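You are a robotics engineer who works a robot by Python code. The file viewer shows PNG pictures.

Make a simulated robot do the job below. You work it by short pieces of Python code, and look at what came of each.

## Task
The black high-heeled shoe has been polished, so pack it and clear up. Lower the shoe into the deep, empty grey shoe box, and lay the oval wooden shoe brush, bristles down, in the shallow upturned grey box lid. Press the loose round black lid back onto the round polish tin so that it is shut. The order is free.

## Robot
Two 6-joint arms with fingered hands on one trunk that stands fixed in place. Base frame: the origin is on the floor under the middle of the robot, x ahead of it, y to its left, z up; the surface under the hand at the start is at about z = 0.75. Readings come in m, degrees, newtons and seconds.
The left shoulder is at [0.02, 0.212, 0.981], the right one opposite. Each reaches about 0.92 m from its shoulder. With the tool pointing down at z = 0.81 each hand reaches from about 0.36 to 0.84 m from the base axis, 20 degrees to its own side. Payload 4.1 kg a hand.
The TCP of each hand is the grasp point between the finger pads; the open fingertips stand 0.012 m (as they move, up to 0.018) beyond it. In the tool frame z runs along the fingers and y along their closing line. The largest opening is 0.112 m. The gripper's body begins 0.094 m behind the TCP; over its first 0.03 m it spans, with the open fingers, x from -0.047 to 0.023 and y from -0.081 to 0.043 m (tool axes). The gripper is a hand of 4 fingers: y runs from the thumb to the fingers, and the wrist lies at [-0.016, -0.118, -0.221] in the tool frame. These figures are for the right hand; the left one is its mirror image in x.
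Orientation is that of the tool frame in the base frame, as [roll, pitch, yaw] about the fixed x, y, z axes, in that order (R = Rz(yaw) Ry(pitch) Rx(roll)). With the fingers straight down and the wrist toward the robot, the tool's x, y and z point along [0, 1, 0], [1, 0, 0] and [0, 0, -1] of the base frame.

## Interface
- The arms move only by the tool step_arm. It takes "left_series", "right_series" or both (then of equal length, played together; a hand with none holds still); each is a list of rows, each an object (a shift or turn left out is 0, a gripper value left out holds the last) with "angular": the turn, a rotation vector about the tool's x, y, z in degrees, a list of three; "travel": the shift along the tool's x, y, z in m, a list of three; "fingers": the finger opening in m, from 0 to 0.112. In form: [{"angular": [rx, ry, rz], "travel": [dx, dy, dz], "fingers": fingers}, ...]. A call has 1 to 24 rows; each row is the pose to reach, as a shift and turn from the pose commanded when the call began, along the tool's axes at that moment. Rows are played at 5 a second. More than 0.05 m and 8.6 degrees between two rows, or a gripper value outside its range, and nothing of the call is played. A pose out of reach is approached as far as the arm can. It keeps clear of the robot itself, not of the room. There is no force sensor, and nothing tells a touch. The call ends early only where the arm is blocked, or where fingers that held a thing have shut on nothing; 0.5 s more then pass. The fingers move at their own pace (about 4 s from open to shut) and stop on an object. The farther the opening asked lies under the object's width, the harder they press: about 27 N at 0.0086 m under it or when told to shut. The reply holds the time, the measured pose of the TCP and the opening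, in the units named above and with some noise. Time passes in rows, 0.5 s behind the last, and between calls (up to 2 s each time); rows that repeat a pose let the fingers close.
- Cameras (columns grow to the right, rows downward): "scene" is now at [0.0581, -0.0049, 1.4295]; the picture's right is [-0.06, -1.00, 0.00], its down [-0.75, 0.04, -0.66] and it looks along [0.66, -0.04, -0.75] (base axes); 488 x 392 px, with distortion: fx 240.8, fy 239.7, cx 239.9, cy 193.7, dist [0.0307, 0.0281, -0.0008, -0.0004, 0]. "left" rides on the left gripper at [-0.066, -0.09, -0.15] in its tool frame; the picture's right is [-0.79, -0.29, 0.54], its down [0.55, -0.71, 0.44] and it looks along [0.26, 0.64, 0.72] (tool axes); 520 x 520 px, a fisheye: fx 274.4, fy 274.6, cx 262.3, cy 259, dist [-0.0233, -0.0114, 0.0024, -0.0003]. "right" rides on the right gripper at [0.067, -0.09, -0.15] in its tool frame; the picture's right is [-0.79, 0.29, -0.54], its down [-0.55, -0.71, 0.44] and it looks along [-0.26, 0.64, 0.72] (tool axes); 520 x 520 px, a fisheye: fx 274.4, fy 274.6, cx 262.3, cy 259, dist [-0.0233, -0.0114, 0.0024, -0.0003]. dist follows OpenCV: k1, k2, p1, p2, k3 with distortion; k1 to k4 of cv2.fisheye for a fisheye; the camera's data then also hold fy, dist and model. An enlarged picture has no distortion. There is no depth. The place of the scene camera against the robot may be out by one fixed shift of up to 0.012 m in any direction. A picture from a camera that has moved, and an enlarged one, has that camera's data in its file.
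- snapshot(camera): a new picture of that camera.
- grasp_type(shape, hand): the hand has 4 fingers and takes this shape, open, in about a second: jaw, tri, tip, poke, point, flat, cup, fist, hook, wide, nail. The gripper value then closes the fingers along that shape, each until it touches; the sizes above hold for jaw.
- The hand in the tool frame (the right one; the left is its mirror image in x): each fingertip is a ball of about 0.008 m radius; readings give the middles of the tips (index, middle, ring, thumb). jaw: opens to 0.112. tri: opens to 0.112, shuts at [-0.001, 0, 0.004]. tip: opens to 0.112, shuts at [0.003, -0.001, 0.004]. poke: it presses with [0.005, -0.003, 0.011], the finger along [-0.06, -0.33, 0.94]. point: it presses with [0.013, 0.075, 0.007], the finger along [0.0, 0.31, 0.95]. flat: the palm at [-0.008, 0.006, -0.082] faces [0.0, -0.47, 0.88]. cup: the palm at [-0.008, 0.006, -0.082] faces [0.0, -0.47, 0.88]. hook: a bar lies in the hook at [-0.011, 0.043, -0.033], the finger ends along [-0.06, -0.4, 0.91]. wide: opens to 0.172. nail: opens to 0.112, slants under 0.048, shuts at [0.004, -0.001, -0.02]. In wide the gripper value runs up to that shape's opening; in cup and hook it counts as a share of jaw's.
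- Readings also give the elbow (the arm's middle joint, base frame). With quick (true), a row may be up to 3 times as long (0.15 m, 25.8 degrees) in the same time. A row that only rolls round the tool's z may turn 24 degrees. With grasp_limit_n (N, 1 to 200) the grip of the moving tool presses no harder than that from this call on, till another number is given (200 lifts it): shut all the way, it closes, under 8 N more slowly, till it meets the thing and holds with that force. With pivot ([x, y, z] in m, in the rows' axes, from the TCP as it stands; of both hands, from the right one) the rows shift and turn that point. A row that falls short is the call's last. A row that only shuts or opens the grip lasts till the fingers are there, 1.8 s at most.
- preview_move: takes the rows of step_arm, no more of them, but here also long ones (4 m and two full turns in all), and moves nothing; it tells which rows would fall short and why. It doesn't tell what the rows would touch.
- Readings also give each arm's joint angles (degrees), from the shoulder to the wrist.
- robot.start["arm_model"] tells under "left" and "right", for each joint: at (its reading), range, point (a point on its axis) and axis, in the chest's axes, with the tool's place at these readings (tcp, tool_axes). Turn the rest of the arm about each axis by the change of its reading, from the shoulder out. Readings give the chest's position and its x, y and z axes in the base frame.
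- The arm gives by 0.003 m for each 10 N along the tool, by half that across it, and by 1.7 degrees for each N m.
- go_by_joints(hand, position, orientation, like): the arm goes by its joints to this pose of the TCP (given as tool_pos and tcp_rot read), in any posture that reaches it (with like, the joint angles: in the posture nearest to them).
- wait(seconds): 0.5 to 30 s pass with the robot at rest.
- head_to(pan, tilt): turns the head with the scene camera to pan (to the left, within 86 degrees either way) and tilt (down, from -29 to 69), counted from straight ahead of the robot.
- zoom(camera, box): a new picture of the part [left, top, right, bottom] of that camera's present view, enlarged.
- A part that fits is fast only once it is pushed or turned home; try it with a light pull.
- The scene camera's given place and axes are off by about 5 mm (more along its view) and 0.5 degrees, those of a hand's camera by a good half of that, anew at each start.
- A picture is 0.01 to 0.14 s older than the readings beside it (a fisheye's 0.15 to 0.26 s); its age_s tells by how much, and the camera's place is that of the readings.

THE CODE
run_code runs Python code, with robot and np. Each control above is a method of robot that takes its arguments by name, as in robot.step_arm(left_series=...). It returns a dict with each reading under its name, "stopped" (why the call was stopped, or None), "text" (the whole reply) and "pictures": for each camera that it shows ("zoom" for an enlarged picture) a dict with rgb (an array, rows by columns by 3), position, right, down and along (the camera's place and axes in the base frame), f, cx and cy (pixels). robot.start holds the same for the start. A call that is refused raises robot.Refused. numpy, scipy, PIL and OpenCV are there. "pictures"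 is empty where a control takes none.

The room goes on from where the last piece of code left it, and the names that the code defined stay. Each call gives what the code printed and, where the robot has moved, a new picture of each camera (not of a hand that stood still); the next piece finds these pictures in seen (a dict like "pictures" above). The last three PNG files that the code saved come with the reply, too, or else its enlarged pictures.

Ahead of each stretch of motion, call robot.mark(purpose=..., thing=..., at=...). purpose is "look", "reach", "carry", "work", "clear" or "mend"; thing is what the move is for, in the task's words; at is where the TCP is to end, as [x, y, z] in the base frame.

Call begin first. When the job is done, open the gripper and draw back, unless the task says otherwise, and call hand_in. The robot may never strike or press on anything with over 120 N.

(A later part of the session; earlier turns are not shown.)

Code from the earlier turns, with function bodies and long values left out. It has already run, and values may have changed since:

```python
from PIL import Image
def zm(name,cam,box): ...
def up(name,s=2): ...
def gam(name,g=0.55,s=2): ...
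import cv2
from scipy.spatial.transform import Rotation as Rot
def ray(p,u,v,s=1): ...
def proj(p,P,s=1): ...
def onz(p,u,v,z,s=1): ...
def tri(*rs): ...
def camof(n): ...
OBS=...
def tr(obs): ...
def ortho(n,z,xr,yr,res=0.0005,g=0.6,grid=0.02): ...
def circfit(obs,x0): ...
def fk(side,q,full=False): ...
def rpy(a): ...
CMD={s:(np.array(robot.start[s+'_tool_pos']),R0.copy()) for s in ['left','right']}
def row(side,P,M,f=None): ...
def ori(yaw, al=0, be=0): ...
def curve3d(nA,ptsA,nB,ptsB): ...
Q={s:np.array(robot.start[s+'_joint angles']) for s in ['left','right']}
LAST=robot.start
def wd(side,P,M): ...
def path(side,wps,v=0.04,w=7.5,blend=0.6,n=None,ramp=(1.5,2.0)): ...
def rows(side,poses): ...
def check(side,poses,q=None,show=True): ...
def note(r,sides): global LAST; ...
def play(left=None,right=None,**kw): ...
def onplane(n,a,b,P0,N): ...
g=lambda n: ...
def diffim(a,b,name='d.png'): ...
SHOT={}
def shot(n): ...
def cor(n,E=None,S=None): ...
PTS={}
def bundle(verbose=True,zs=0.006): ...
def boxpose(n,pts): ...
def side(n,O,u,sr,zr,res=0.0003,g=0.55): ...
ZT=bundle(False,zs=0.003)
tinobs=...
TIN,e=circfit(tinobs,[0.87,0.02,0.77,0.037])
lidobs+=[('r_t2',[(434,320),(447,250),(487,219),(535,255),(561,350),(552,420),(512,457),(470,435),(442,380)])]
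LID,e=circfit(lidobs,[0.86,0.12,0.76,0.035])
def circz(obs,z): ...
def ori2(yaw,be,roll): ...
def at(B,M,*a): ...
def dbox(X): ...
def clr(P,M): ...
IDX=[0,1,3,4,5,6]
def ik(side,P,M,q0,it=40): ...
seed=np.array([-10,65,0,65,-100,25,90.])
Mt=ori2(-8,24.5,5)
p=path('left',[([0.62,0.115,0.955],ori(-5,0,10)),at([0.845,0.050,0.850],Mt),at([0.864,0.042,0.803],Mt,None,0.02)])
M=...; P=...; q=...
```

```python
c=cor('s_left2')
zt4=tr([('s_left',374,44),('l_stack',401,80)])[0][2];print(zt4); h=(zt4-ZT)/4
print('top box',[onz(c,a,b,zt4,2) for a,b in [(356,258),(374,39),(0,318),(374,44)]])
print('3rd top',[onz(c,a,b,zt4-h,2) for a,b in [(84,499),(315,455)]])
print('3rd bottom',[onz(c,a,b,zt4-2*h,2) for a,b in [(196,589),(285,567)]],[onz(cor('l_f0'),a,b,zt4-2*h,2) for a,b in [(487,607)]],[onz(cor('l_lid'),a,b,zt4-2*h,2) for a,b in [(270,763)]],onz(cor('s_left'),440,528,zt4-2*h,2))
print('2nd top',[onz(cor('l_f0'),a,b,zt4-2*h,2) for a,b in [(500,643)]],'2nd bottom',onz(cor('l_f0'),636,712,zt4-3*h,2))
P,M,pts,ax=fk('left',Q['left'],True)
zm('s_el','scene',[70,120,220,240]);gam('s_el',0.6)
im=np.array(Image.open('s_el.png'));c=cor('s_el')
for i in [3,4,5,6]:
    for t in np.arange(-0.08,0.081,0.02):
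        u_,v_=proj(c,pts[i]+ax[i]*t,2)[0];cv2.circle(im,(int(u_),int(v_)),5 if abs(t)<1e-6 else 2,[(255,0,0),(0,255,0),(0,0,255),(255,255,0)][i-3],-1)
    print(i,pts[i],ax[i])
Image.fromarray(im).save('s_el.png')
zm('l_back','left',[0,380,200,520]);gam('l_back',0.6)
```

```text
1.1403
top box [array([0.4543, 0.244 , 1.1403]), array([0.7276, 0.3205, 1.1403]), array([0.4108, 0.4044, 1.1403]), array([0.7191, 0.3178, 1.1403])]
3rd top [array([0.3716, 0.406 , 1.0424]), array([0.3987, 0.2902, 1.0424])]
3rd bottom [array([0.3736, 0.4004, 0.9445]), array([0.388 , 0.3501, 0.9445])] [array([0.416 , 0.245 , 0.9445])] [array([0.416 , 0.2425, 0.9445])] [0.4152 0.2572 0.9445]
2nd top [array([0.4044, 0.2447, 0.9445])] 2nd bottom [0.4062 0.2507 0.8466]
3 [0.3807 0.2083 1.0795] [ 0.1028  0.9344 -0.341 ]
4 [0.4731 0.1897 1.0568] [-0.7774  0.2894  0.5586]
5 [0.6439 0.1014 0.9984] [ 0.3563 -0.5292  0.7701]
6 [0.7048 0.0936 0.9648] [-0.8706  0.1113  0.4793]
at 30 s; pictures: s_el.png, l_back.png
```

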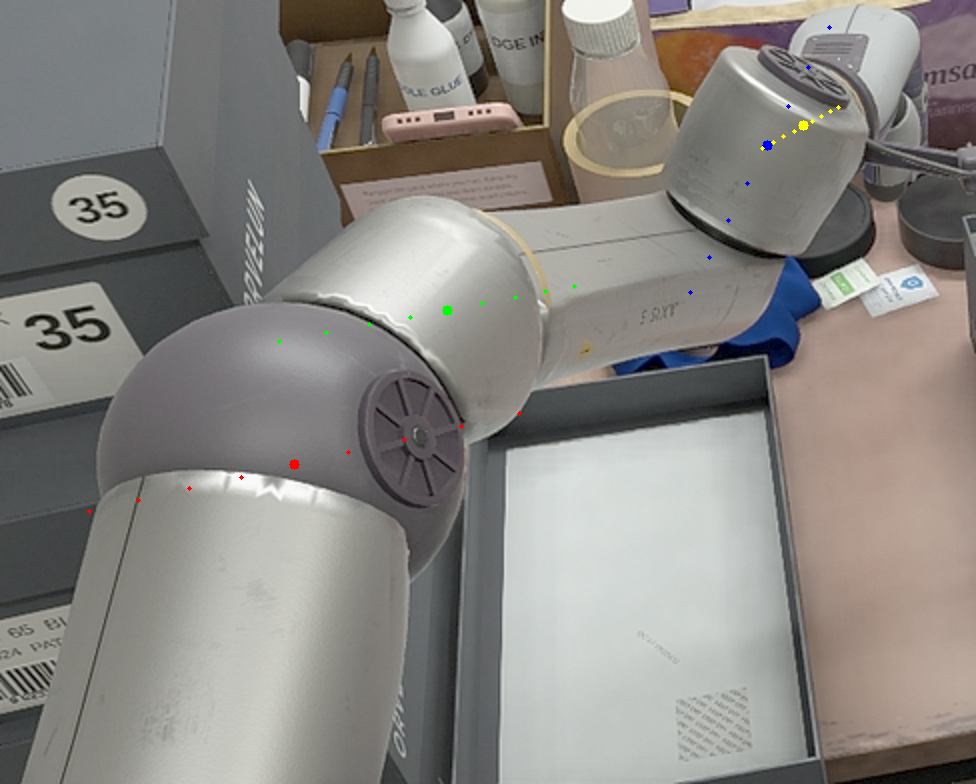

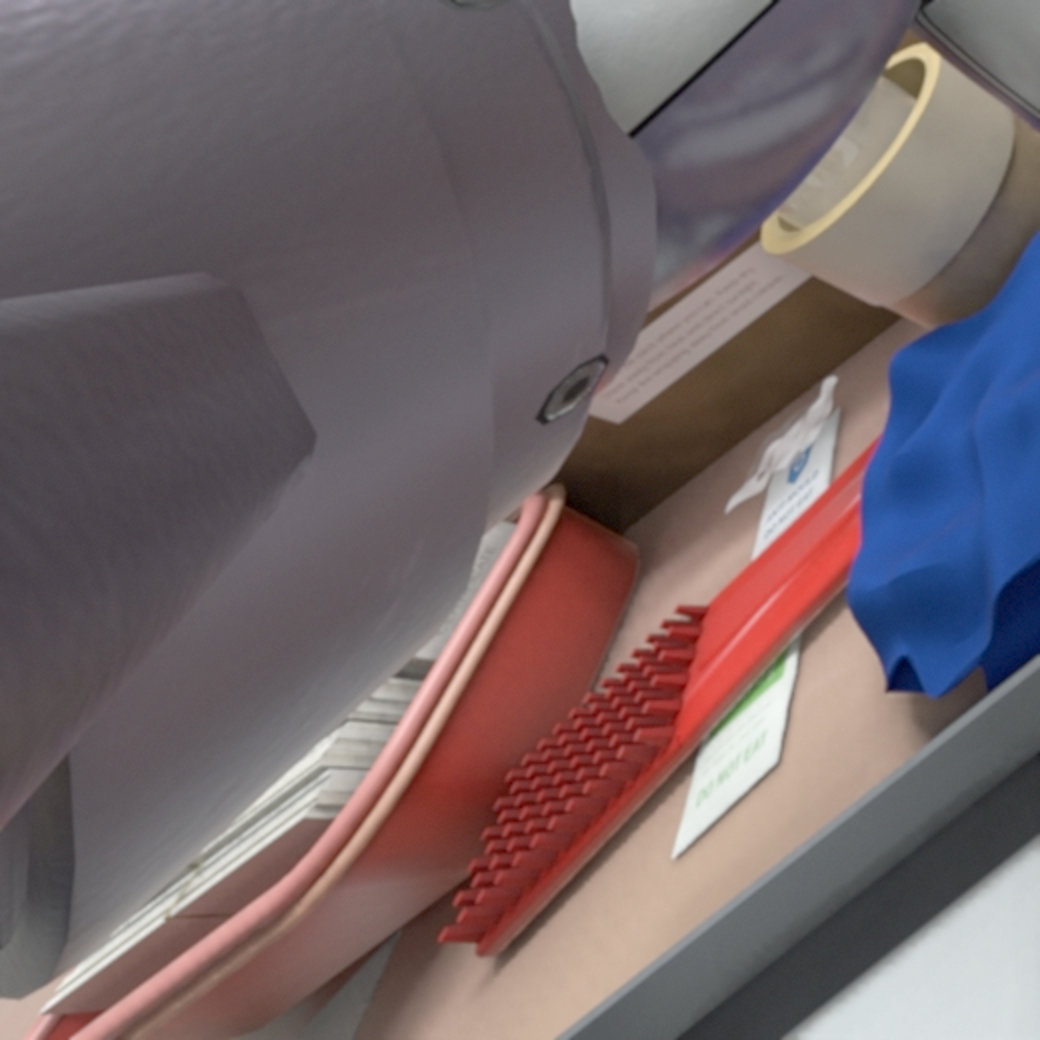

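```python
ball=np.array(LAST['left_fingertips'][0])
STK=[((0.4543,0.244),15.6,1.042,1.141),((0.4105,0.2395),13.2,0.944,1.043),((0.4044,0.2447),10,0.75,0.945)]
def dstack(X):
    X=np.atleast_2d(X);d=[]
    for (cx,cy),hd,z0,z1 in STK:
        c_,s_=np.cos(np.radians(hd)),np.sin(np.radians(hd));a=(X[:,0]-cx)*c_+(X[:,1]-cy)*s_;b=-(X[:,0]-cx)*s_+(X[:,1]-cy)*c_
        d.append(np.sqrt(np.maximum(0,np.maximum(-a,a-0.285))**2+np.maximum(0,-b)**2+np.maximum(0,np.maximum(z0-X[:,2],X[:,2]-z1))**2))
    return np.min(d)
def armclr(side,q):
    P,M,pts,ax=fk(side,q,True);t=np.linspace(0,1,14)[:,None]
    A=pts[4]+ax[4]*((pts[5]-pts[4])@ax[4])
    segs=[(pts[1]*0.3+pts[3]*0.7,pts[3],0.047),(pts[3],pts[3],0.054),(pts[3],pts[4],0.045),(pts[4],A,0.045),(A,pts[5],0.05),(pts[5],pts[6],0.04)]
    return min(dstack(a+(b-a)*t)-r for a,b,r in segs)
print('now',armclr('left',Q['left']))
q=np.array(robot.start['left_joint angles']);o=[]
for P,M,f in p:
    q,e=ik('left',P,M,q);o.append(round(armclr('left',q),3))
print(np.array(o))
seedA=np.array([-10,65,0,65,-100,25,90.]);seedB=np.array([-18,65,0,65,60,-25,-70.])
for lab,B in [('tin',[0.863,0.040,0.781]),('lid',[0.862,0.112,0.774])]:
  for sl,sd in [('A',seedA),('B',seedB)]:
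    res=[]
    for yaw in range(-16,29,4):
      for be in range(18,38,2):
        for roll in [-15,-5,5,15]:
            M=ori2(yaw,be,roll);P=at(B,M)[0]
            if wd('left',P,M)>0.67: continue
            hc=min(clr(P,M).values())
            if hc<0: continue
            q,e=ik('left',P,M,sd)
            if e<1e-4 and abs(q[4])<160: res.append((round(min(hc,armclr('left',q)),4),yaw,be,roll,round(hc,3),round(float(armclr('left',q)),3),round(float(wd('left',P,M)),3),round(float(ik.sv),3),q.round()))
    res.sort(key=lambda x:-x[0]);print(lab,sl)
    for x in res[:8]: print('  ',*x)
```

```text
now 0.002308674548766994
[ 0.165  0.136  0.107  0.08   0.059  0.049  0.051  0.042  0.032  0.018
  0.006 -0.002 -0.007 -0.008 -0.    -0.    -0.006 -0.003 -0.001]
tin A
   0.015 -12 22 5 0.015 0.038 0.669 -0.001 [ -9.  86.   0.  34. -73.  10.  60.]
   0.013 -12 22 15 0.013 0.032 0.668 -0.004 [ -9.  86.   0.  36. -80.  11.  76.]
   0.012 -8 22 -15 0.012 0.033 0.668 -0.005 [ -9.  86.   0.  37. -91.   9.  60.]
   0.012 -8 22 -5 0.012 0.031 0.668 -0.007 [ -9.  85.   0.  38. -94.  10.  73.]
   0.012 -8 22 5 0.012 0.029 0.667 -0.008 [ -8.  85.   0.  38. -95.  12.  84.]
   0.012 -8 24 -5 0.012 0.012 0.662 -0.013 [  -6.   84.    0.   40. -121.    9.   98.]
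   0.011 -8 24 5 0.011 0.013 0.662 -0.014 [  -6.   84.    0.   41. -118.   10.  106.]
   0.01 -8 22 15 0.01 0.029 0.667 -0.009 [ -8.  85.   0.  39. -95.  13.  93.]
tin B
   0.011 -16 34 -15 0.011 0.04 0.646 0.016 [-11.  84.   0.  37.  -2.  -7. -33.]
   0.0109 -8 26 5 0.011 0.011 0.657 0.01 [  -3.   90.    0.   13.  158.  -16. -173.]
   0.01 -16 36 -15 0.01 0.037 0.643 0.028 [-11.  83.   0.  41.  -6. -12. -30.]
   0.009 -12 36 15 0.009 0.009 0.64 0.004 [  -6.   84.    0.   26.   95.   -3. -101.]
   0.009 -8 26 15 0.009 0.011 0.657 0.01 [  -4.   90.    0.   12.  153.  -18. -159.]
   0.008 -8 32 15 0.008 0.008 0.645 0.013 [  -5.   85.    0.   24.  120.   -8. -125.]
   0.007 -16 36 5 0.007 0.038 0.643 0.01 [-10.  84.   0.  35.  15.  -7. -30.]
   0.007 -8 34 15 0.007 0.016 0.641 0.01 [  -7.   84.    0.   25.  101.   -8. -106.]
lid A
   0.0396 16 20 15 0.042 0.04 0.669 -0.013 [-10.  87.   0.  35. -90.  34. 102.]
   0.038 20 22 15 0.038 0.048 0.67 -0.013 [-10.  89.   0.  34. -93.  38. 107.]
   0.034 20 24 15 0.034 0.038 0.666 -0.022 [  -9.   86.    0.   40. -102.   38.  116.]
   0.032 16 20 5 0.032 0.04 0.67 -0.012 [ -9.  87.   0.  34. -90.  33.  92.]
   0.032 24 26 15 0.032 0.052 0.669 -0.017 [ -11.   90.    0.   35. -101.   43.  116.]
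   0.029 20 26 15 0.029 0.032 0.662 -0.029 [  -9.   85.    0.   43. -109.   39.  122.]
   0.0287 16 22 15 0.037 0.029 0.664 -0.023 [  -9.   85.    0.   42. -100.   34.  112.]
   0.028 24 28 15 0.028 0.046 0.666 -0.024 [ -10.   88.    0.   39. -107.   44.  123.]
lid B
   0.027 16 26 15 0.027 0.036 0.656 0.004 [  -7.   92.    0.    4.  116.  -36. -115.]
   0.022 12 24 5 0.022 0.023 0.656 0.005 [  -5.   91.    0.    6.  125.  -31. -134.]
   0.022 16 28 15 0.022 0.034 0.652 0.018 [  -8.   89.    0.   13.  106.  -34. -103.]
   0.0218 12 24 15 0.033 0.022 0.655 0.009 [  -5.   90.    0.    8.  123.  -33. -122.]
   0.021 12 28 15 0.023 0.021 0.647 0.023 [  -7.   86.    0.   20.  104.  -29. -102.]
   0.0197 12 26 15 0.028 0.02 0.651 0.02 [  -6.   87.    0.   15.  112.  -30. -111.]
   0.019 20 30 15 0.019 0.051 0.655 0.01 [  -9.   92.    0.    7.  103.  -38. -100.]
   0.018 12 30 15 0.018 0.024 0.644 0.025 [ -8.  85.   0.  23.  95. -28. -93.]
at 30 s; pictures: none, as the robot has not moved
```

```python
def ev(B,o,q0=seedA):
    M=ori2(*o);P=at(B,M)[0];q,e=ik('left',P,M,q0)
    return 'o %s hand %.3f arm %.3f wd %.3f sv %.3f e %.4f %s'%(o,min(clr(P,M).values()),armclr('left',q),wd('left',P,M),ik.sv,e,q.round())
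def audit(p,side='left'):
    q=Q[side].copy()
    for P,M,f in p:
        q,e=ik(side,P,M,q);print((P+M@ball).round(3),'hand %.3f arm %.3f wd %.3f sv %.3f e %.4f'%(min(clr(P,M).values()),armclr(side,q),wd(side,P,M),ik.sv,e),q.round())
    print(robot.preview_move(**{side+'_series':rows(side,p)})['text'].split('\n')[0])
for o in [(-6,23,5),(-4,23,5),(-4,24,5),(-2,23.5,5),(-2,23.5,-5),(-4,22.5,0)]: print(ev([0.864,0.042,0.78],o))
for B,os in [([0.82,0.058,0.78],[(0,14,5),(0,16,5),(3,16,5)]),([0.775,0.072,0.78],[(6,6,10),(10,10,10),(14,12,10)]),([0.70,0.068,0.78],[(14,0,10),(20,0,10),(20,6,10),(26,6,10)]),([0.59,0.052,0.78],[(14,-5,10),(20,-5,10),(20,3,10),(26,0,10)])]:
    for o in os: print(B,ev(B,o))
Mt=ori2(-4,23.3,3)
p=path('left',[at([0.846,0.048,0.845],ori2(-1,20,4),None,0.012),at([0.861,0.043,0.815],ori2(-3,22.5,3),None,0.015),at([0.864,0.042,0.792],Mt,None,0.012)],w=3)
audit(p)
```

```text
o (-6, 23, 5) hand 0.012 arm 0.023 wd 0.665 sv -0.012 e 0.0000 [  -8.   85.    0.   40. -107.   13.   96.]
o (-4, 23, 5) hand 0.010 arm 0.027 wd 0.665 sv -0.014 e 0.0000 [  -8.   85.    0.   40. -107.   15.   97.]
o (-4, 24, 5) hand 0.010 arm 0.021 wd 0.662 sv -0.017 e 0.0000 [  -7.   84.    0.   42. -115.   15.  105.]
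o (-2, 23.5, 5) hand 0.008 arm 0.029 wd 0.664 sv -0.016 e 0.0000 [  -8.   85.    0.   41. -110.   17.  102.]
o (-2, 23.5, -5) hand 0.008 arm 0.029 wd 0.664 sv -0.015 e 0.0000 [  -8.   85.    0.   40. -111.   16.   93.]
o (-4, 22.5, 0) hand 0.011 arm 0.031 wd 0.666 sv -0.011 e 0.0000 [  -9.   85.    0.   39. -103.   15.   88.]
[0.82, 0.058, 0.78] o (0, 14, 5) hand 0.017 arm 0.020 wd 0.645 sv -0.023 e 0.0000 [-10.  75.   0.  57. -98.  21.  95.]
[0.82, 0.058, 0.78] o (0, 16, 5) hand 0.018 arm 0.012 wd 0.639 sv -0.028 e 0.0000 [  -9.   74.    0.   60. -110.   21.  105.]
[0.82, 0.058, 0.78] o (3, 16, 5) hand 0.014 arm 0.018 wd 0.640 sv -0.030 e 0.0000 [ -10.   75.    0.   60. -108.   24.  106.]
[0.775, 0.072, 0.78] o (6, 6, 10) hand 0.032 arm 0.041 wd 0.626 sv -0.031 e 0.0000 [-12.  69.   0.  68. -86.  29.  95.]
[0.775, 0.072, 0.78] o (10, 10, 10) hand 0.028 arm 0.040 wd 0.615 sv -0.040 e 0.0000 [ -12.   68.    0.   72. -101.   32.  113.]
[0.775, 0.072, 0.78] o (14, 12, 10) hand 0.024 arm 0.043 wd 0.613 sv -0.045 e 0.0000 [ -12.   69.    0.   73. -104.   36.  119.]
[0.7, 0.068, 0.78] o (14, 0, 10) hand 0.036 arm 0.060 wd 0.580 sv -0.044 e 0.0000 [-15.  61.   0.  86. -88.  35. 110.]
[0.7, 0.068, 0.78] o (20, 0, 10) hand 0.031 arm 0.070 wd 0.585 sv -0.048 e 0.0000 [-17.  62.   0.  84. -84.  39. 113.]
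[0.7, 0.068, 0.78] o (20, 6, 10) hand 0.031 arm 0.066 wd 0.566 sv -0.055 e 0.0000 [ -16.   61.    0.   90. -100.   41.  128.]
[0.7, 0.068, 0.78] o (26, 6, 10) hand 0.026 arm 0.079 wd 0.574 sv -0.058 e 0.0000 [-18.  63.   0.  88. -94.  45. 129.]
[0.59, 0.052, 0.78] o (14, -5, 10) hand 0.043 arm 0.080 wd 0.497 sv -0.051 e 0.0000 [-18.  51.   0. 110. -97.  35. 128.]
[0.59, 0.052, 0.78] o (20, -5, 10) hand 0.038 arm 0.090 wd 0.502 sv -0.054 e 0.0000 [-20.  52.   0. 109. -92.  38. 131.]
[0.59, 0.052, 0.78] o (20, 3, 10) hand 0.037 arm 0.091 wd 0.477 sv -0.065 e 0.0000 [ -20.   52.    0.  115. -109.   44.  146.]
[0.59, 0.052, 0.78] o (26, 0, 10) hand 0.033 arm 0.102 wd 0.493 sv -0.063 e 0.0000 [-22.  53.   0. 111. -97.  44. 142.]
[0.84  0.051 0.845] hand 0.027 arm 0.005 wd 0.636 sv -0.025 e 0.0000 [  -7.   71.    0.   58. -131.   13.  119.]
[0.842 0.05  0.845] hand 0.025 arm 0.014 wd 0.642 sv -0.023 e 0.0000 [  -9.   71.    0.   57. -117.   16.  107.]
[0.845 0.049 0.844] hand 0.024 arm 0.024 wd 0.650 sv -0.021 e 0.0000 [ -11.   73.    0.   54. -104.   19.   96.]
[0.849 0.047 0.839] hand 0.018 arm 0.029 wd 0.655 sv -0.019 e 0.0000 [-11.  75.   0.  50. -98.  20.  90.]
[0.855 0.045 0.827] hand 0.010 arm 0.028 wd 0.659 sv -0.017 e 0.0000 [-11.  78.   0.  47. -99.  19.  91.]
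[0.86  0.043 0.815] hand 0.008 arm 0.028 wd 0.661 sv -0.016 e 0.0000 [ -10.   80.    0.   45. -102.   17.   92.]
[0.862 0.043 0.803] hand 0.010 arm 0.027 wd 0.663 sv -0.015 e 0.0000 [  -9.   82.    0.   43. -105.   16.   94.]
[0.864 0.042 0.795] hand 0.010 arm 0.026 wd 0.663 sv -0.015 e 0.0000 [  -9.   83.    0.   42. -107.   15.   96.]
[0.864 0.042 0.792] hand 0.010 arm 0.025 wd 0.664 sv -0.015 e 0.0000 [  -8.   83.    0.   42. -108.   15.   96.]
every row is in reach
at 30 s; pictures: scene
```

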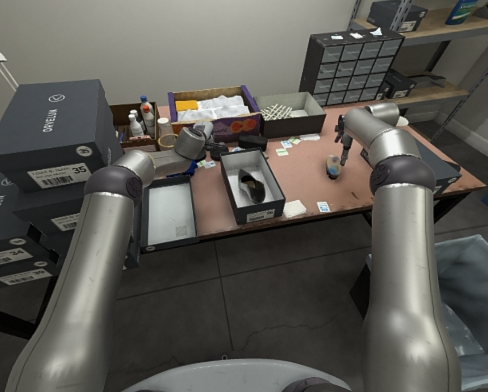

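```python
zm('l_t4','left',[205,270,385,450]);gam('l_t4',0.6)
Mt=ori2(-4.5,23.5,3)
p=path('left',[at([0.846,0.049,0.845],ori2(-1,20,4),None,0.012),at([0.861,0.044,0.815],ori2(-3.5,22.5,3),None,0.015),at([0.864,0.042,0.792],Mt,None,0.012)],w=3)
robot.mark(purpose='reach',thing='round polish tin',at=p[-1][0].tolist())
r=play(left=p);print(armclr('left',Q['left']),fk('left',Q['left'])[0])
zm('l_t5','left',[215,235,365,385]);gam('l_t5',0.6)
zm('s_t5','scene',[180,120,260,200]);gam('s_t5',0.6)
```

```text
t 31.9 stopped None
left [0.8629 0.0472 0.7947] err [-0.0007 -0.0001  0.0007] [-0.15  0.07 -0.07] w 0.0 [[-0.0052, -0.0003, 0.0023], [0.0109, -0.0148, -0.0343], [0.0274, -0.0207, -0.0444], [-0.0065, -0.0029, -0.0445]] [  -8.3   83.4    0.    41.4 -108.1   14.5   96.2]
0.024639387732568442 [0.8638 0.0469 0.7934]
at 32 s; pictures: scene, left, l_t4.png, l_t5.png, s_t5.png
```

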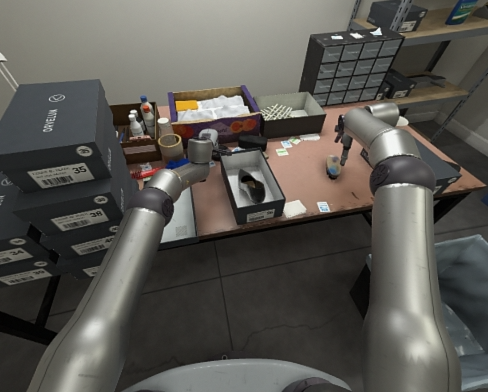

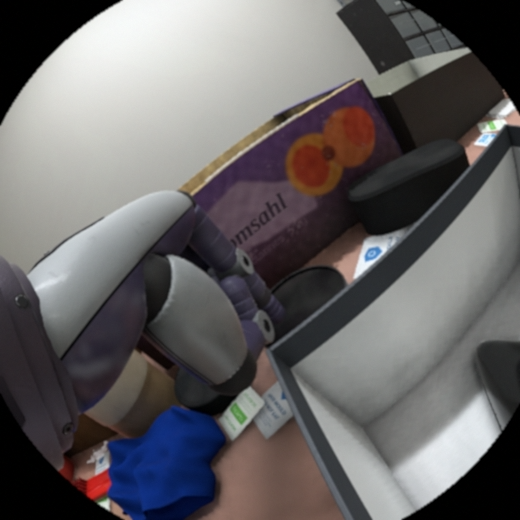

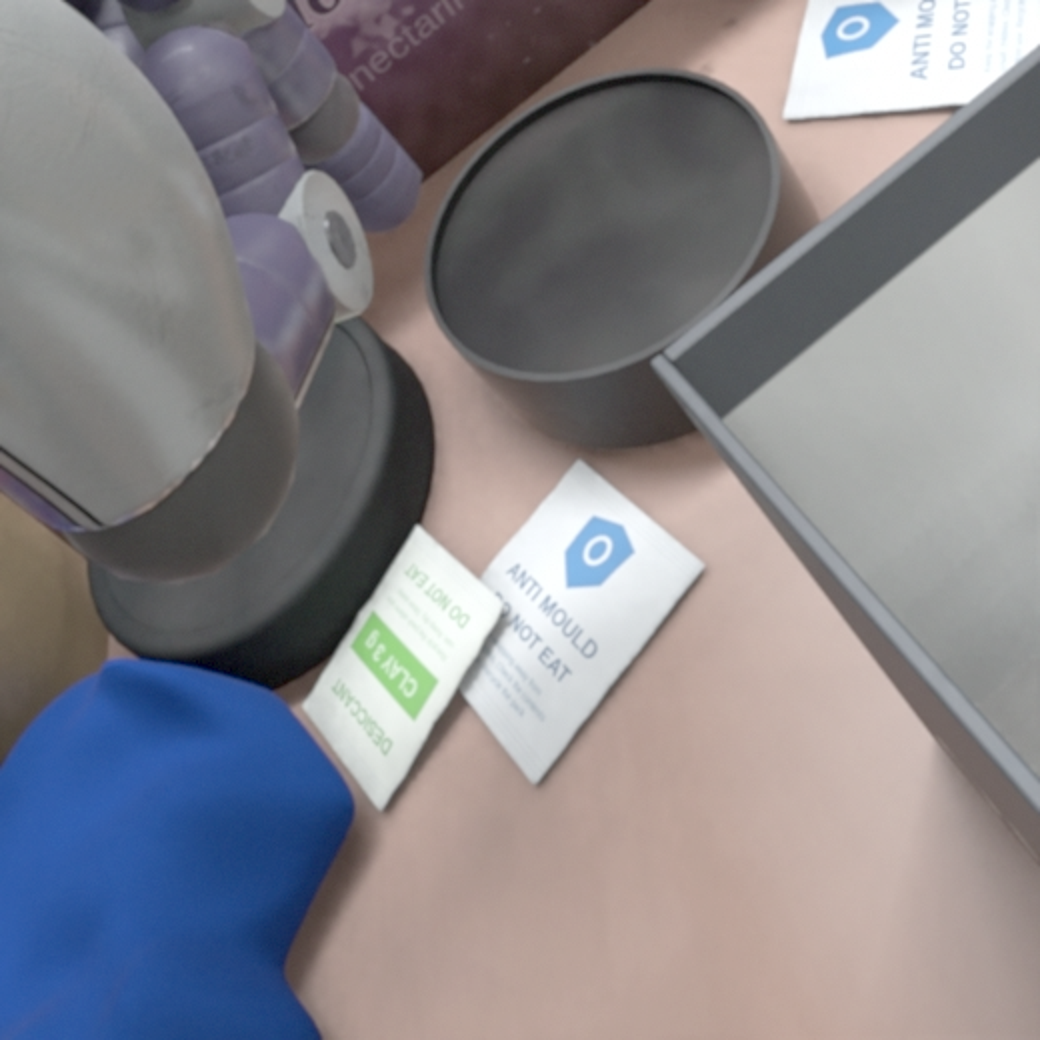

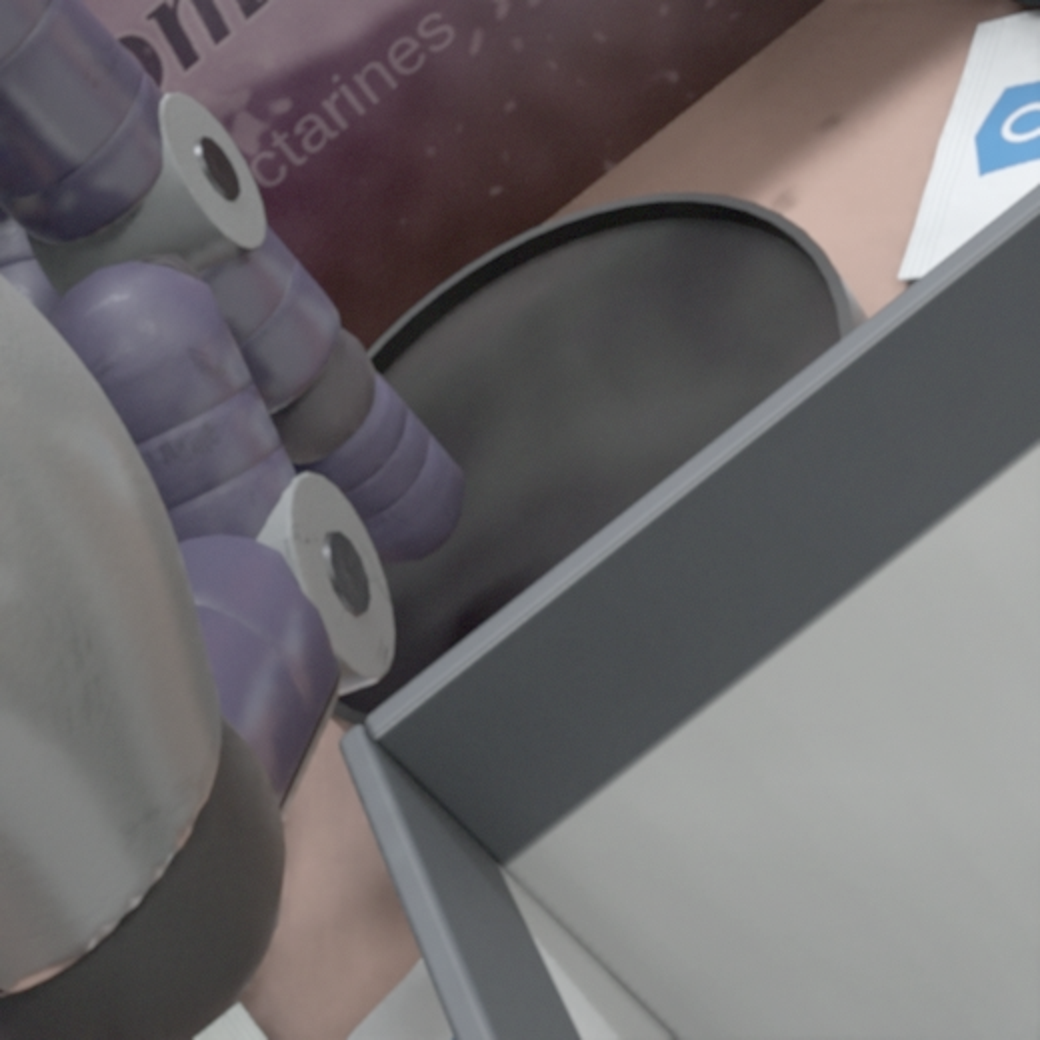

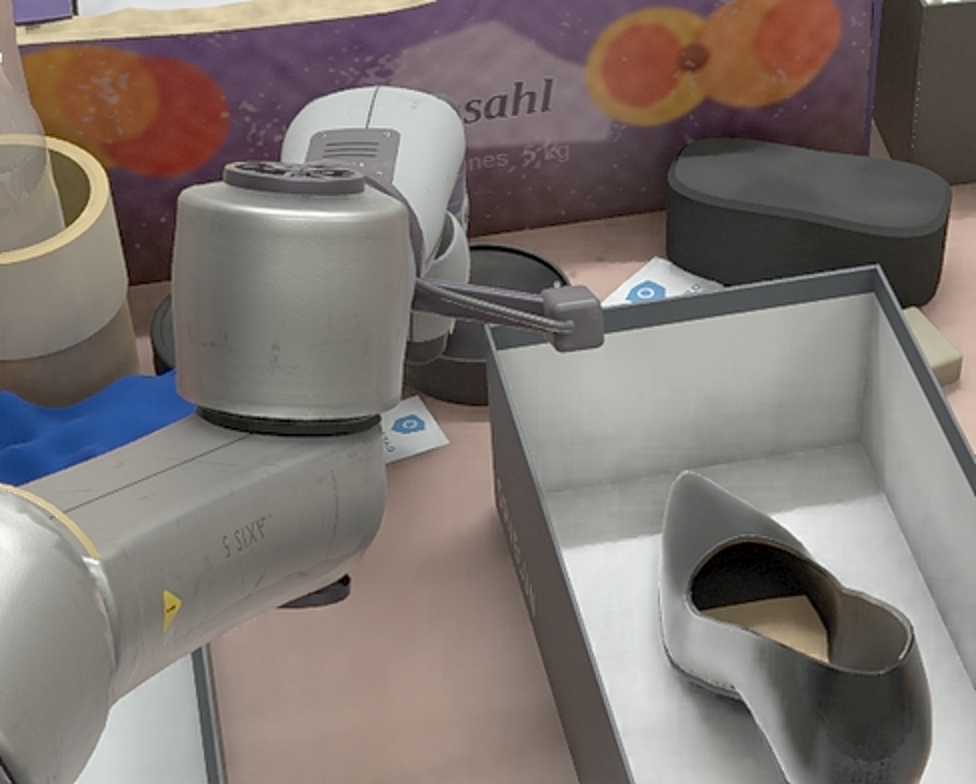

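```python
OBS['sach'].append(('l_t4',382,811));OBS['sach2'].append(('l_t4',704,566));OBS['sach3'].append(('l_t4',535,784))
OBS['box3FL']+=[('l_t4',652,360),('l_t5',340,737)]
OBS['sach4']=[('l_t4',783,118),('l_t5',897,278),('r_mid',120,265)]
OBS['T_spot5']=[('l_t5',782,198),('l_t3',722,777),('r_mid',151,204)]
OBS['T_spot6']=[('l_t5',830,123),('l_t3',750,723),('r_mid',205,213),('s_tin2',826,258),('l_tin',790,255)]
ZT=bundle(True,zs=0.003)
tl=[('l_t4',[(428,275),(445,200),(510,127),(590,84),(655,72),(730,92),(775,160),(762,245),(700,320),(600,370),(540,378),(465,350)]),('l_t5',[(375,348),(460,275),(570,220),(685,198),(780,220),(830,272),(846,325)])]
print('tin',circfit(tinobs+tl,TIN),circfit(tl,TIN),circz(tl[:1],0.775),circz(tl[1:],0.775))
ll=[('l_t4',[(350,340),(370,385),(368,440),(335,520),(290,585),(230,630),(170,640),(120,615)])]
print('lid',circfit(lidobs+ll,LID))
print('tin base',circz([('l_t4',[(545,432),(590,447),(640,446),(690,432)]),('r_t2',[(340,610),(365,535)]),('r_g2',[(191,850),(200,750)])],ZT))
P,M=CMD['left'];print(proj(cor('l_t5'),P+M@ball,2),[ (k,v[:3]) for k,v in SHOT.items() if k[0]=='left'])
c=cor('l_t5');A=onz(c,640,206,0.775,2);print(A,onplane('l_t5',640,222,A,np.r_[(A-TIN[:3])[:2],0]))
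```

```text
scene [ 0.0033  0.0027 -0.0001] [ 0.3836  0.536  -0.5615]
left [ 0.0005 -0.0004 -0.0014] [-0.1043  0.0679  0.1041]
right [-0.0017  0.0039 -0.006 ] [ 0.1892 -0.1342  0.1014]
table 0.7485960218746815 cost 52.8447491632197
boxFL [0.7769 0.0601 0.8437] [0.0001, 0.0001, 0.0001]
boxFR [ 0.8032 -0.0979  0.8443] [0.0, 0.0002, 0.0002]
boxNL [0.5078 0.0149 0.8434] [0.0001, 0.0001, 0.0001]
boxNR [ 0.534  -0.1427  0.8434] [0.0003, 0.0002, 0.0004]
T_boxNL [0.5076 0.0144 0.75  ] [0.0001, 0.0005, 0.0006]
T_boxNR [ 0.5349 -0.1433  0.7477] [0.0003, 0.0002, 0.0003]
T_dot [ 0.7015 -0.1883  0.7484] [0.0001, 0.0002, 0.0003]
sach [0.8061 0.1126 0.7502] [0.0003, 0.0004, 0.0002, 0.0005, 0.0003, 0.0001]
B [0.9497 0.0862 0.8116] [0.0002, 0.0003, 0.0005, 0.0005, 0.0005]
lidFR [0.7314 0.1396 0.7833] [0.0002, 0.0001, 0.0002, 0.0002, 0.0003]
lidNR [0.4553 0.0911 0.7839] [0.0002, 0.0002, 0.0009, 0.0005, 0.0002]
T_spot2 [ 0.8574 -0.3605  0.7481] [0.0004, 0.0003, 0.0007, 0.0001]
T_spot3 [ 0.7049 -0.3851  0.7484] [0.0003, 0.0003, 0.0001]
des [ 0.8778 -0.2752  0.7496] [0.0003, 0.0009, 0.0004, 0.0003]
lidNL [0.4262 0.2567 0.7829] [0.0003, 0.0002, 0.0006, 0.0002]
sach2 [0.8183 0.0417 0.7493] [0.0002, 0.0004, 0.0005, 0.0001, 0.0001]
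sach3 [0.7984 0.0833 0.7501] [0.0005, 0.0001, 0.0001, 0.0004, 0.0001]
box3FL [0.7819 0.0213 0.8426] [0.0003, 0.0005, 0.0002, 0.0, 0.0]
T_spot4 [ 0.8391 -0.5052  0.7488] [0.0001, 0.0001]
brspot [ 0.7291 -0.4232  0.7821] [0.0002, 0.0003, 0.0005]
sach4 [ 0.9025 -0.0206  0.7505] [0.0, 0.0001, 0.0001]
T_spot5 [ 0.9322 -0.0142  0.7504] [0.0, 0.0, 0.0]
T_spot6 [ 0.9441 -0.0252  0.7493] [0.0015, 0.0015, 0.0019, 0.006, 0.0012]
tin (array([0.8825, 0.0273, 0.7746, 0.0409]), np.float64(0.0021044758099265926)) (array([0.8831, 0.0275, 0.7744, 0.0408]), np.float64(0.0008060541167298416)) (array([0.8824, 0.0274, 0.0407]), np.float64(0.0008060054158337548)) (array([0.8822, 0.0273, 0.0408]), np.float64(0.00024197878203586348))
lid (array([0.8786, 0.1275, 0.7681, 0.038 ]), np.float64(0.002479354393908853))
tin base (array([0.8809, 0.0296, 0.0375]), np.float64(0.0007028761201894745))
[[372.2233 510.7837]] [(('left', np.float64(0.2602), np.float64(0.1091), np.float64(1.2322)), array([-0.0003,  0.0002, -0.0004])), (('left', np.float64(0.26), np.float64(0.1091), np.float64(1.2323)), array([ 0., -0., -0.])), (('left', np.float64(0.6902), np.float64(0.0087), np.float64(0.9513)), array([0.0008, 0.0005, 0.0001])), (('left', np.float64(0.7195), np.float64(-0.0098), np.float64(0.8989)), array([-0.0002, -0.0018,  0.0002]))]
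[0.9131 0.0023 0.775 ] [0.9143 0.0036 0.7721]
at 32 s; pictures: none, as the robot has not moved
```

```python
OBS['T_spot5']+=OBS['T_spot6'][3:];OBS['T_spot6']=OBS['T_spot6'][:3]
ZT=bundle(False,zs=0.003)
TIN0=circfit(tinobs+tl,TIN)[0];LID0=circfit(lidobs+ll,LID)[0];print(TIN0,LID0)
zm('l_t6a','left',[170,250,370,450])
p=path('left',[at([0.864,0.042,0.7795],Mt,None,0.005),at([0.8465,0.052,0.7795],ori2(-3,19.8,3),None,0.007)],blend=0.2)
audit(p)
robot.mark(purpose='work',thing='round polish tin',at=[0.59,0.057,0.782])
r=play(left=p);print(armclr('left',Q['left']),fk('left',Q['left'])[0])
zm('l_t6','left',[170,250,370,450]);gam('l_t6',0.6);gam('l_t6a',0.6)
```

```text
scene [ 0.005   0.001  -0.0008] [ 0.2347  0.4182 -0.7026]
left [ 0.0003 -0.0006 -0.0019] [-0.1922  0.1487  0.0024]
right [-0.0017  0.0041 -0.0054] [ 0.2357 -0.2828  0.0739]
table 0.7485213605675443 cost 81.36590884805489
[0.8836 0.0278 0.7727 0.0411] [0.88   0.1288 0.7655 0.0381]
[0.864 0.042 0.791] hand 0.011 arm 0.023 wd 0.663 sv -0.015 e 0.0000 [  -8.   83.    0.   42. -110.   14.   98.]
[0.864 0.042 0.787] hand 0.011 arm 0.023 wd 0.663 sv -0.015 e 0.0000 [  -8.   84.    0.   41. -111.   14.   99.]
[0.864 0.042 0.782] hand 0.011 arm 0.023 wd 0.664 sv -0.015 e 0.0000 [  -8.   84.    0.   41. -112.   14.   99.]
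[0.862 0.043 0.78 ] hand 0.010 arm 0.021 wd 0.663 sv -0.016 e 0.0000 [  -8.   84.    0.   42. -112.   14.  100.]
[0.857 0.046 0.78 ] hand 0.010 arm 0.018 wd 0.660 sv -0.017 e 0.0000 [  -8.   82.    0.   45. -112.   15.  101.]
[0.852 0.049 0.78 ] hand 0.010 arm 0.016 wd 0.657 sv -0.019 e 0.0000 [  -8.   81.    0.   47. -112.   16.  101.]
[0.848 0.051 0.78 ] hand 0.011 arm 0.014 wd 0.655 sv -0.020 e 0.0000 [  -8.   80.    0.   49. -111.   16.  101.]
[0.846 0.052 0.78 ] hand 0.012 arm 0.014 wd 0.654 sv -0.020 e 0.0000 [  -8.   80.    0.   50. -111.   17.  100.]
every row is in reach
t 33.9 stopped None
left [0.8462 0.0556 0.7833] err [ 0.0001 -0.0017  0.0017] [-0.38 -0.03 -0.11] w 0.0 [[-0.006, 0.0, 0.0048], [0.0109, -0.0148, -0.0343], [0.0274, -0.0207, -0.0444], [-0.0065, -0.0029, -0.0445]] [  -7.8   79.8    0.    49.3 -110.1   16.3   99.9]
0.01407425633607954 [0.8468 0.0567 0.7818]
at 34 s; pictures: scene, left, l_t6.png, l_t6a.png
```

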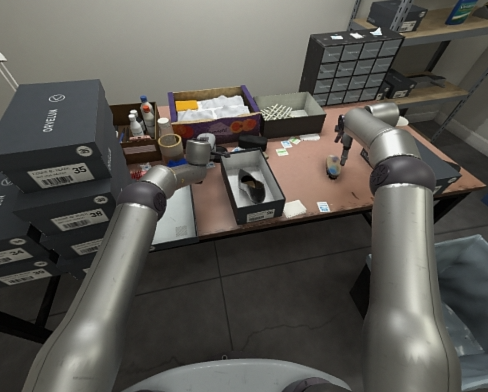

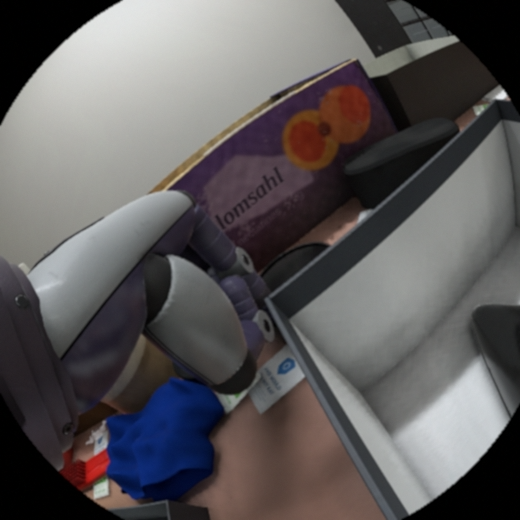

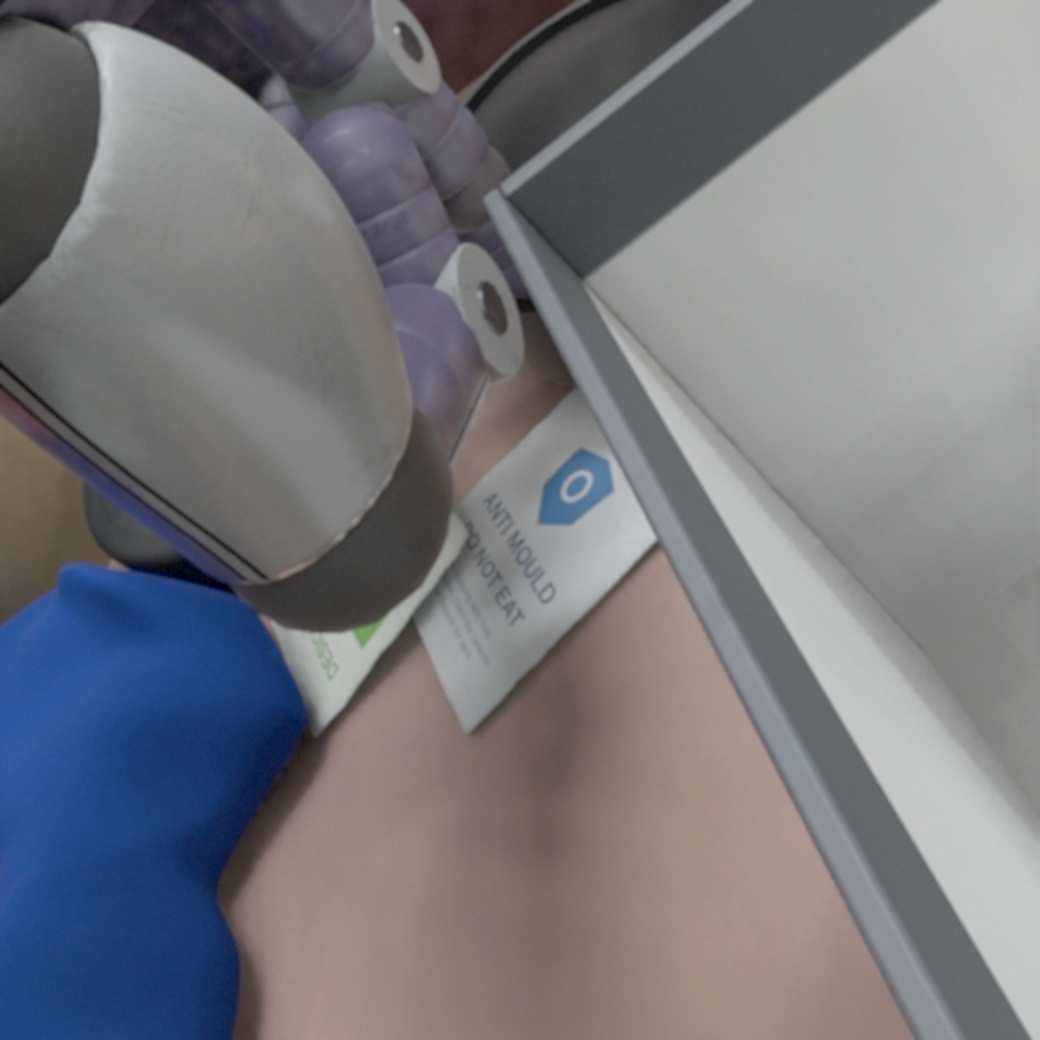

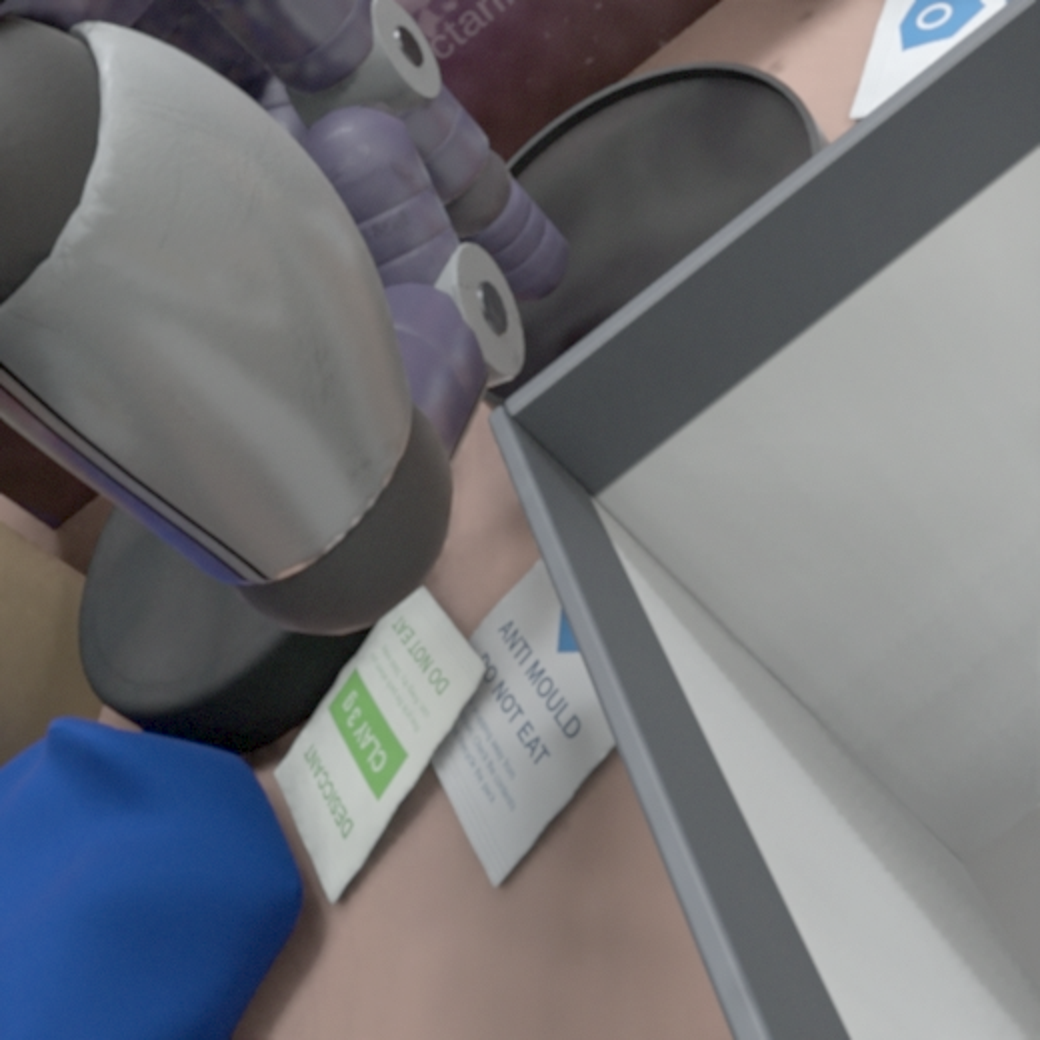

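```python
OBS['T_spot5']=OBS['T_spot5'][:3];del OBS['T_spot6']
ZT=bundle(False,zs=0.003)
TIN0=circfit(tinobs+tl,TIN)[0];LID0=circfit(lidobs+ll,LID)[0];print(TIN0,LID0)
def ring(n,im,C,r,z,col=(255,0,0)):
    t=np.linspace(0,2*np.pi,60)
    for u_,v_ in proj(cor(n),np.stack([C[0]+r*np.cos(t),C[1]+r*np.sin(t),0*t+z],1),2): cv2.circle(im,(int(round(u_)),int(round(v_))),2,col,-1)
def dots(n,im,X,col=(0,255,0)):
    for u_,v_ in proj(cor(n),np.array(X),2): cv2.circle(im,(int(round(u_)),int(round(v_))),4,col,-1)
P,M=CMD['left']
for n,cam,bx in [('l_t7','left',[215,200,375,420]),('s_t7','scene',[195,125,245,175])]:
    zm(n,cam,bx);gam(n,0.55);im=np.array(Image.open(n+'.png'))
    ring(n,im,TIN0,TIN0[3],TIN0[2]);ring(n,im,TIN0,0.0395,ZT,(255,255,0));dots(n,im,[PTS['sach'],PTS['sach2'],PTS['sach3'],PTS['box3FL'],P+M@np.array(LAST['left_fingertips'][0])]);Image.fromarray(im).save(n+'.png')
```

```text
scene [ 0.0041  0.0022 -0.0004] [ 0.3434  0.4853 -0.6084]
left [ 0.0004 -0.0005 -0.0016] [-0.1335  0.1007  0.0768]
right [-0.0017  0.004  -0.0059] [ 0.2057 -0.1715  0.0902]
table 0.7486395423113412 cost 39.939539164038166
[0.8829 0.0274 0.774  0.0409] [0.879  0.1279 0.7674 0.038 ]
at 34 s; pictures: l_t7.png, s_t7.png
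```

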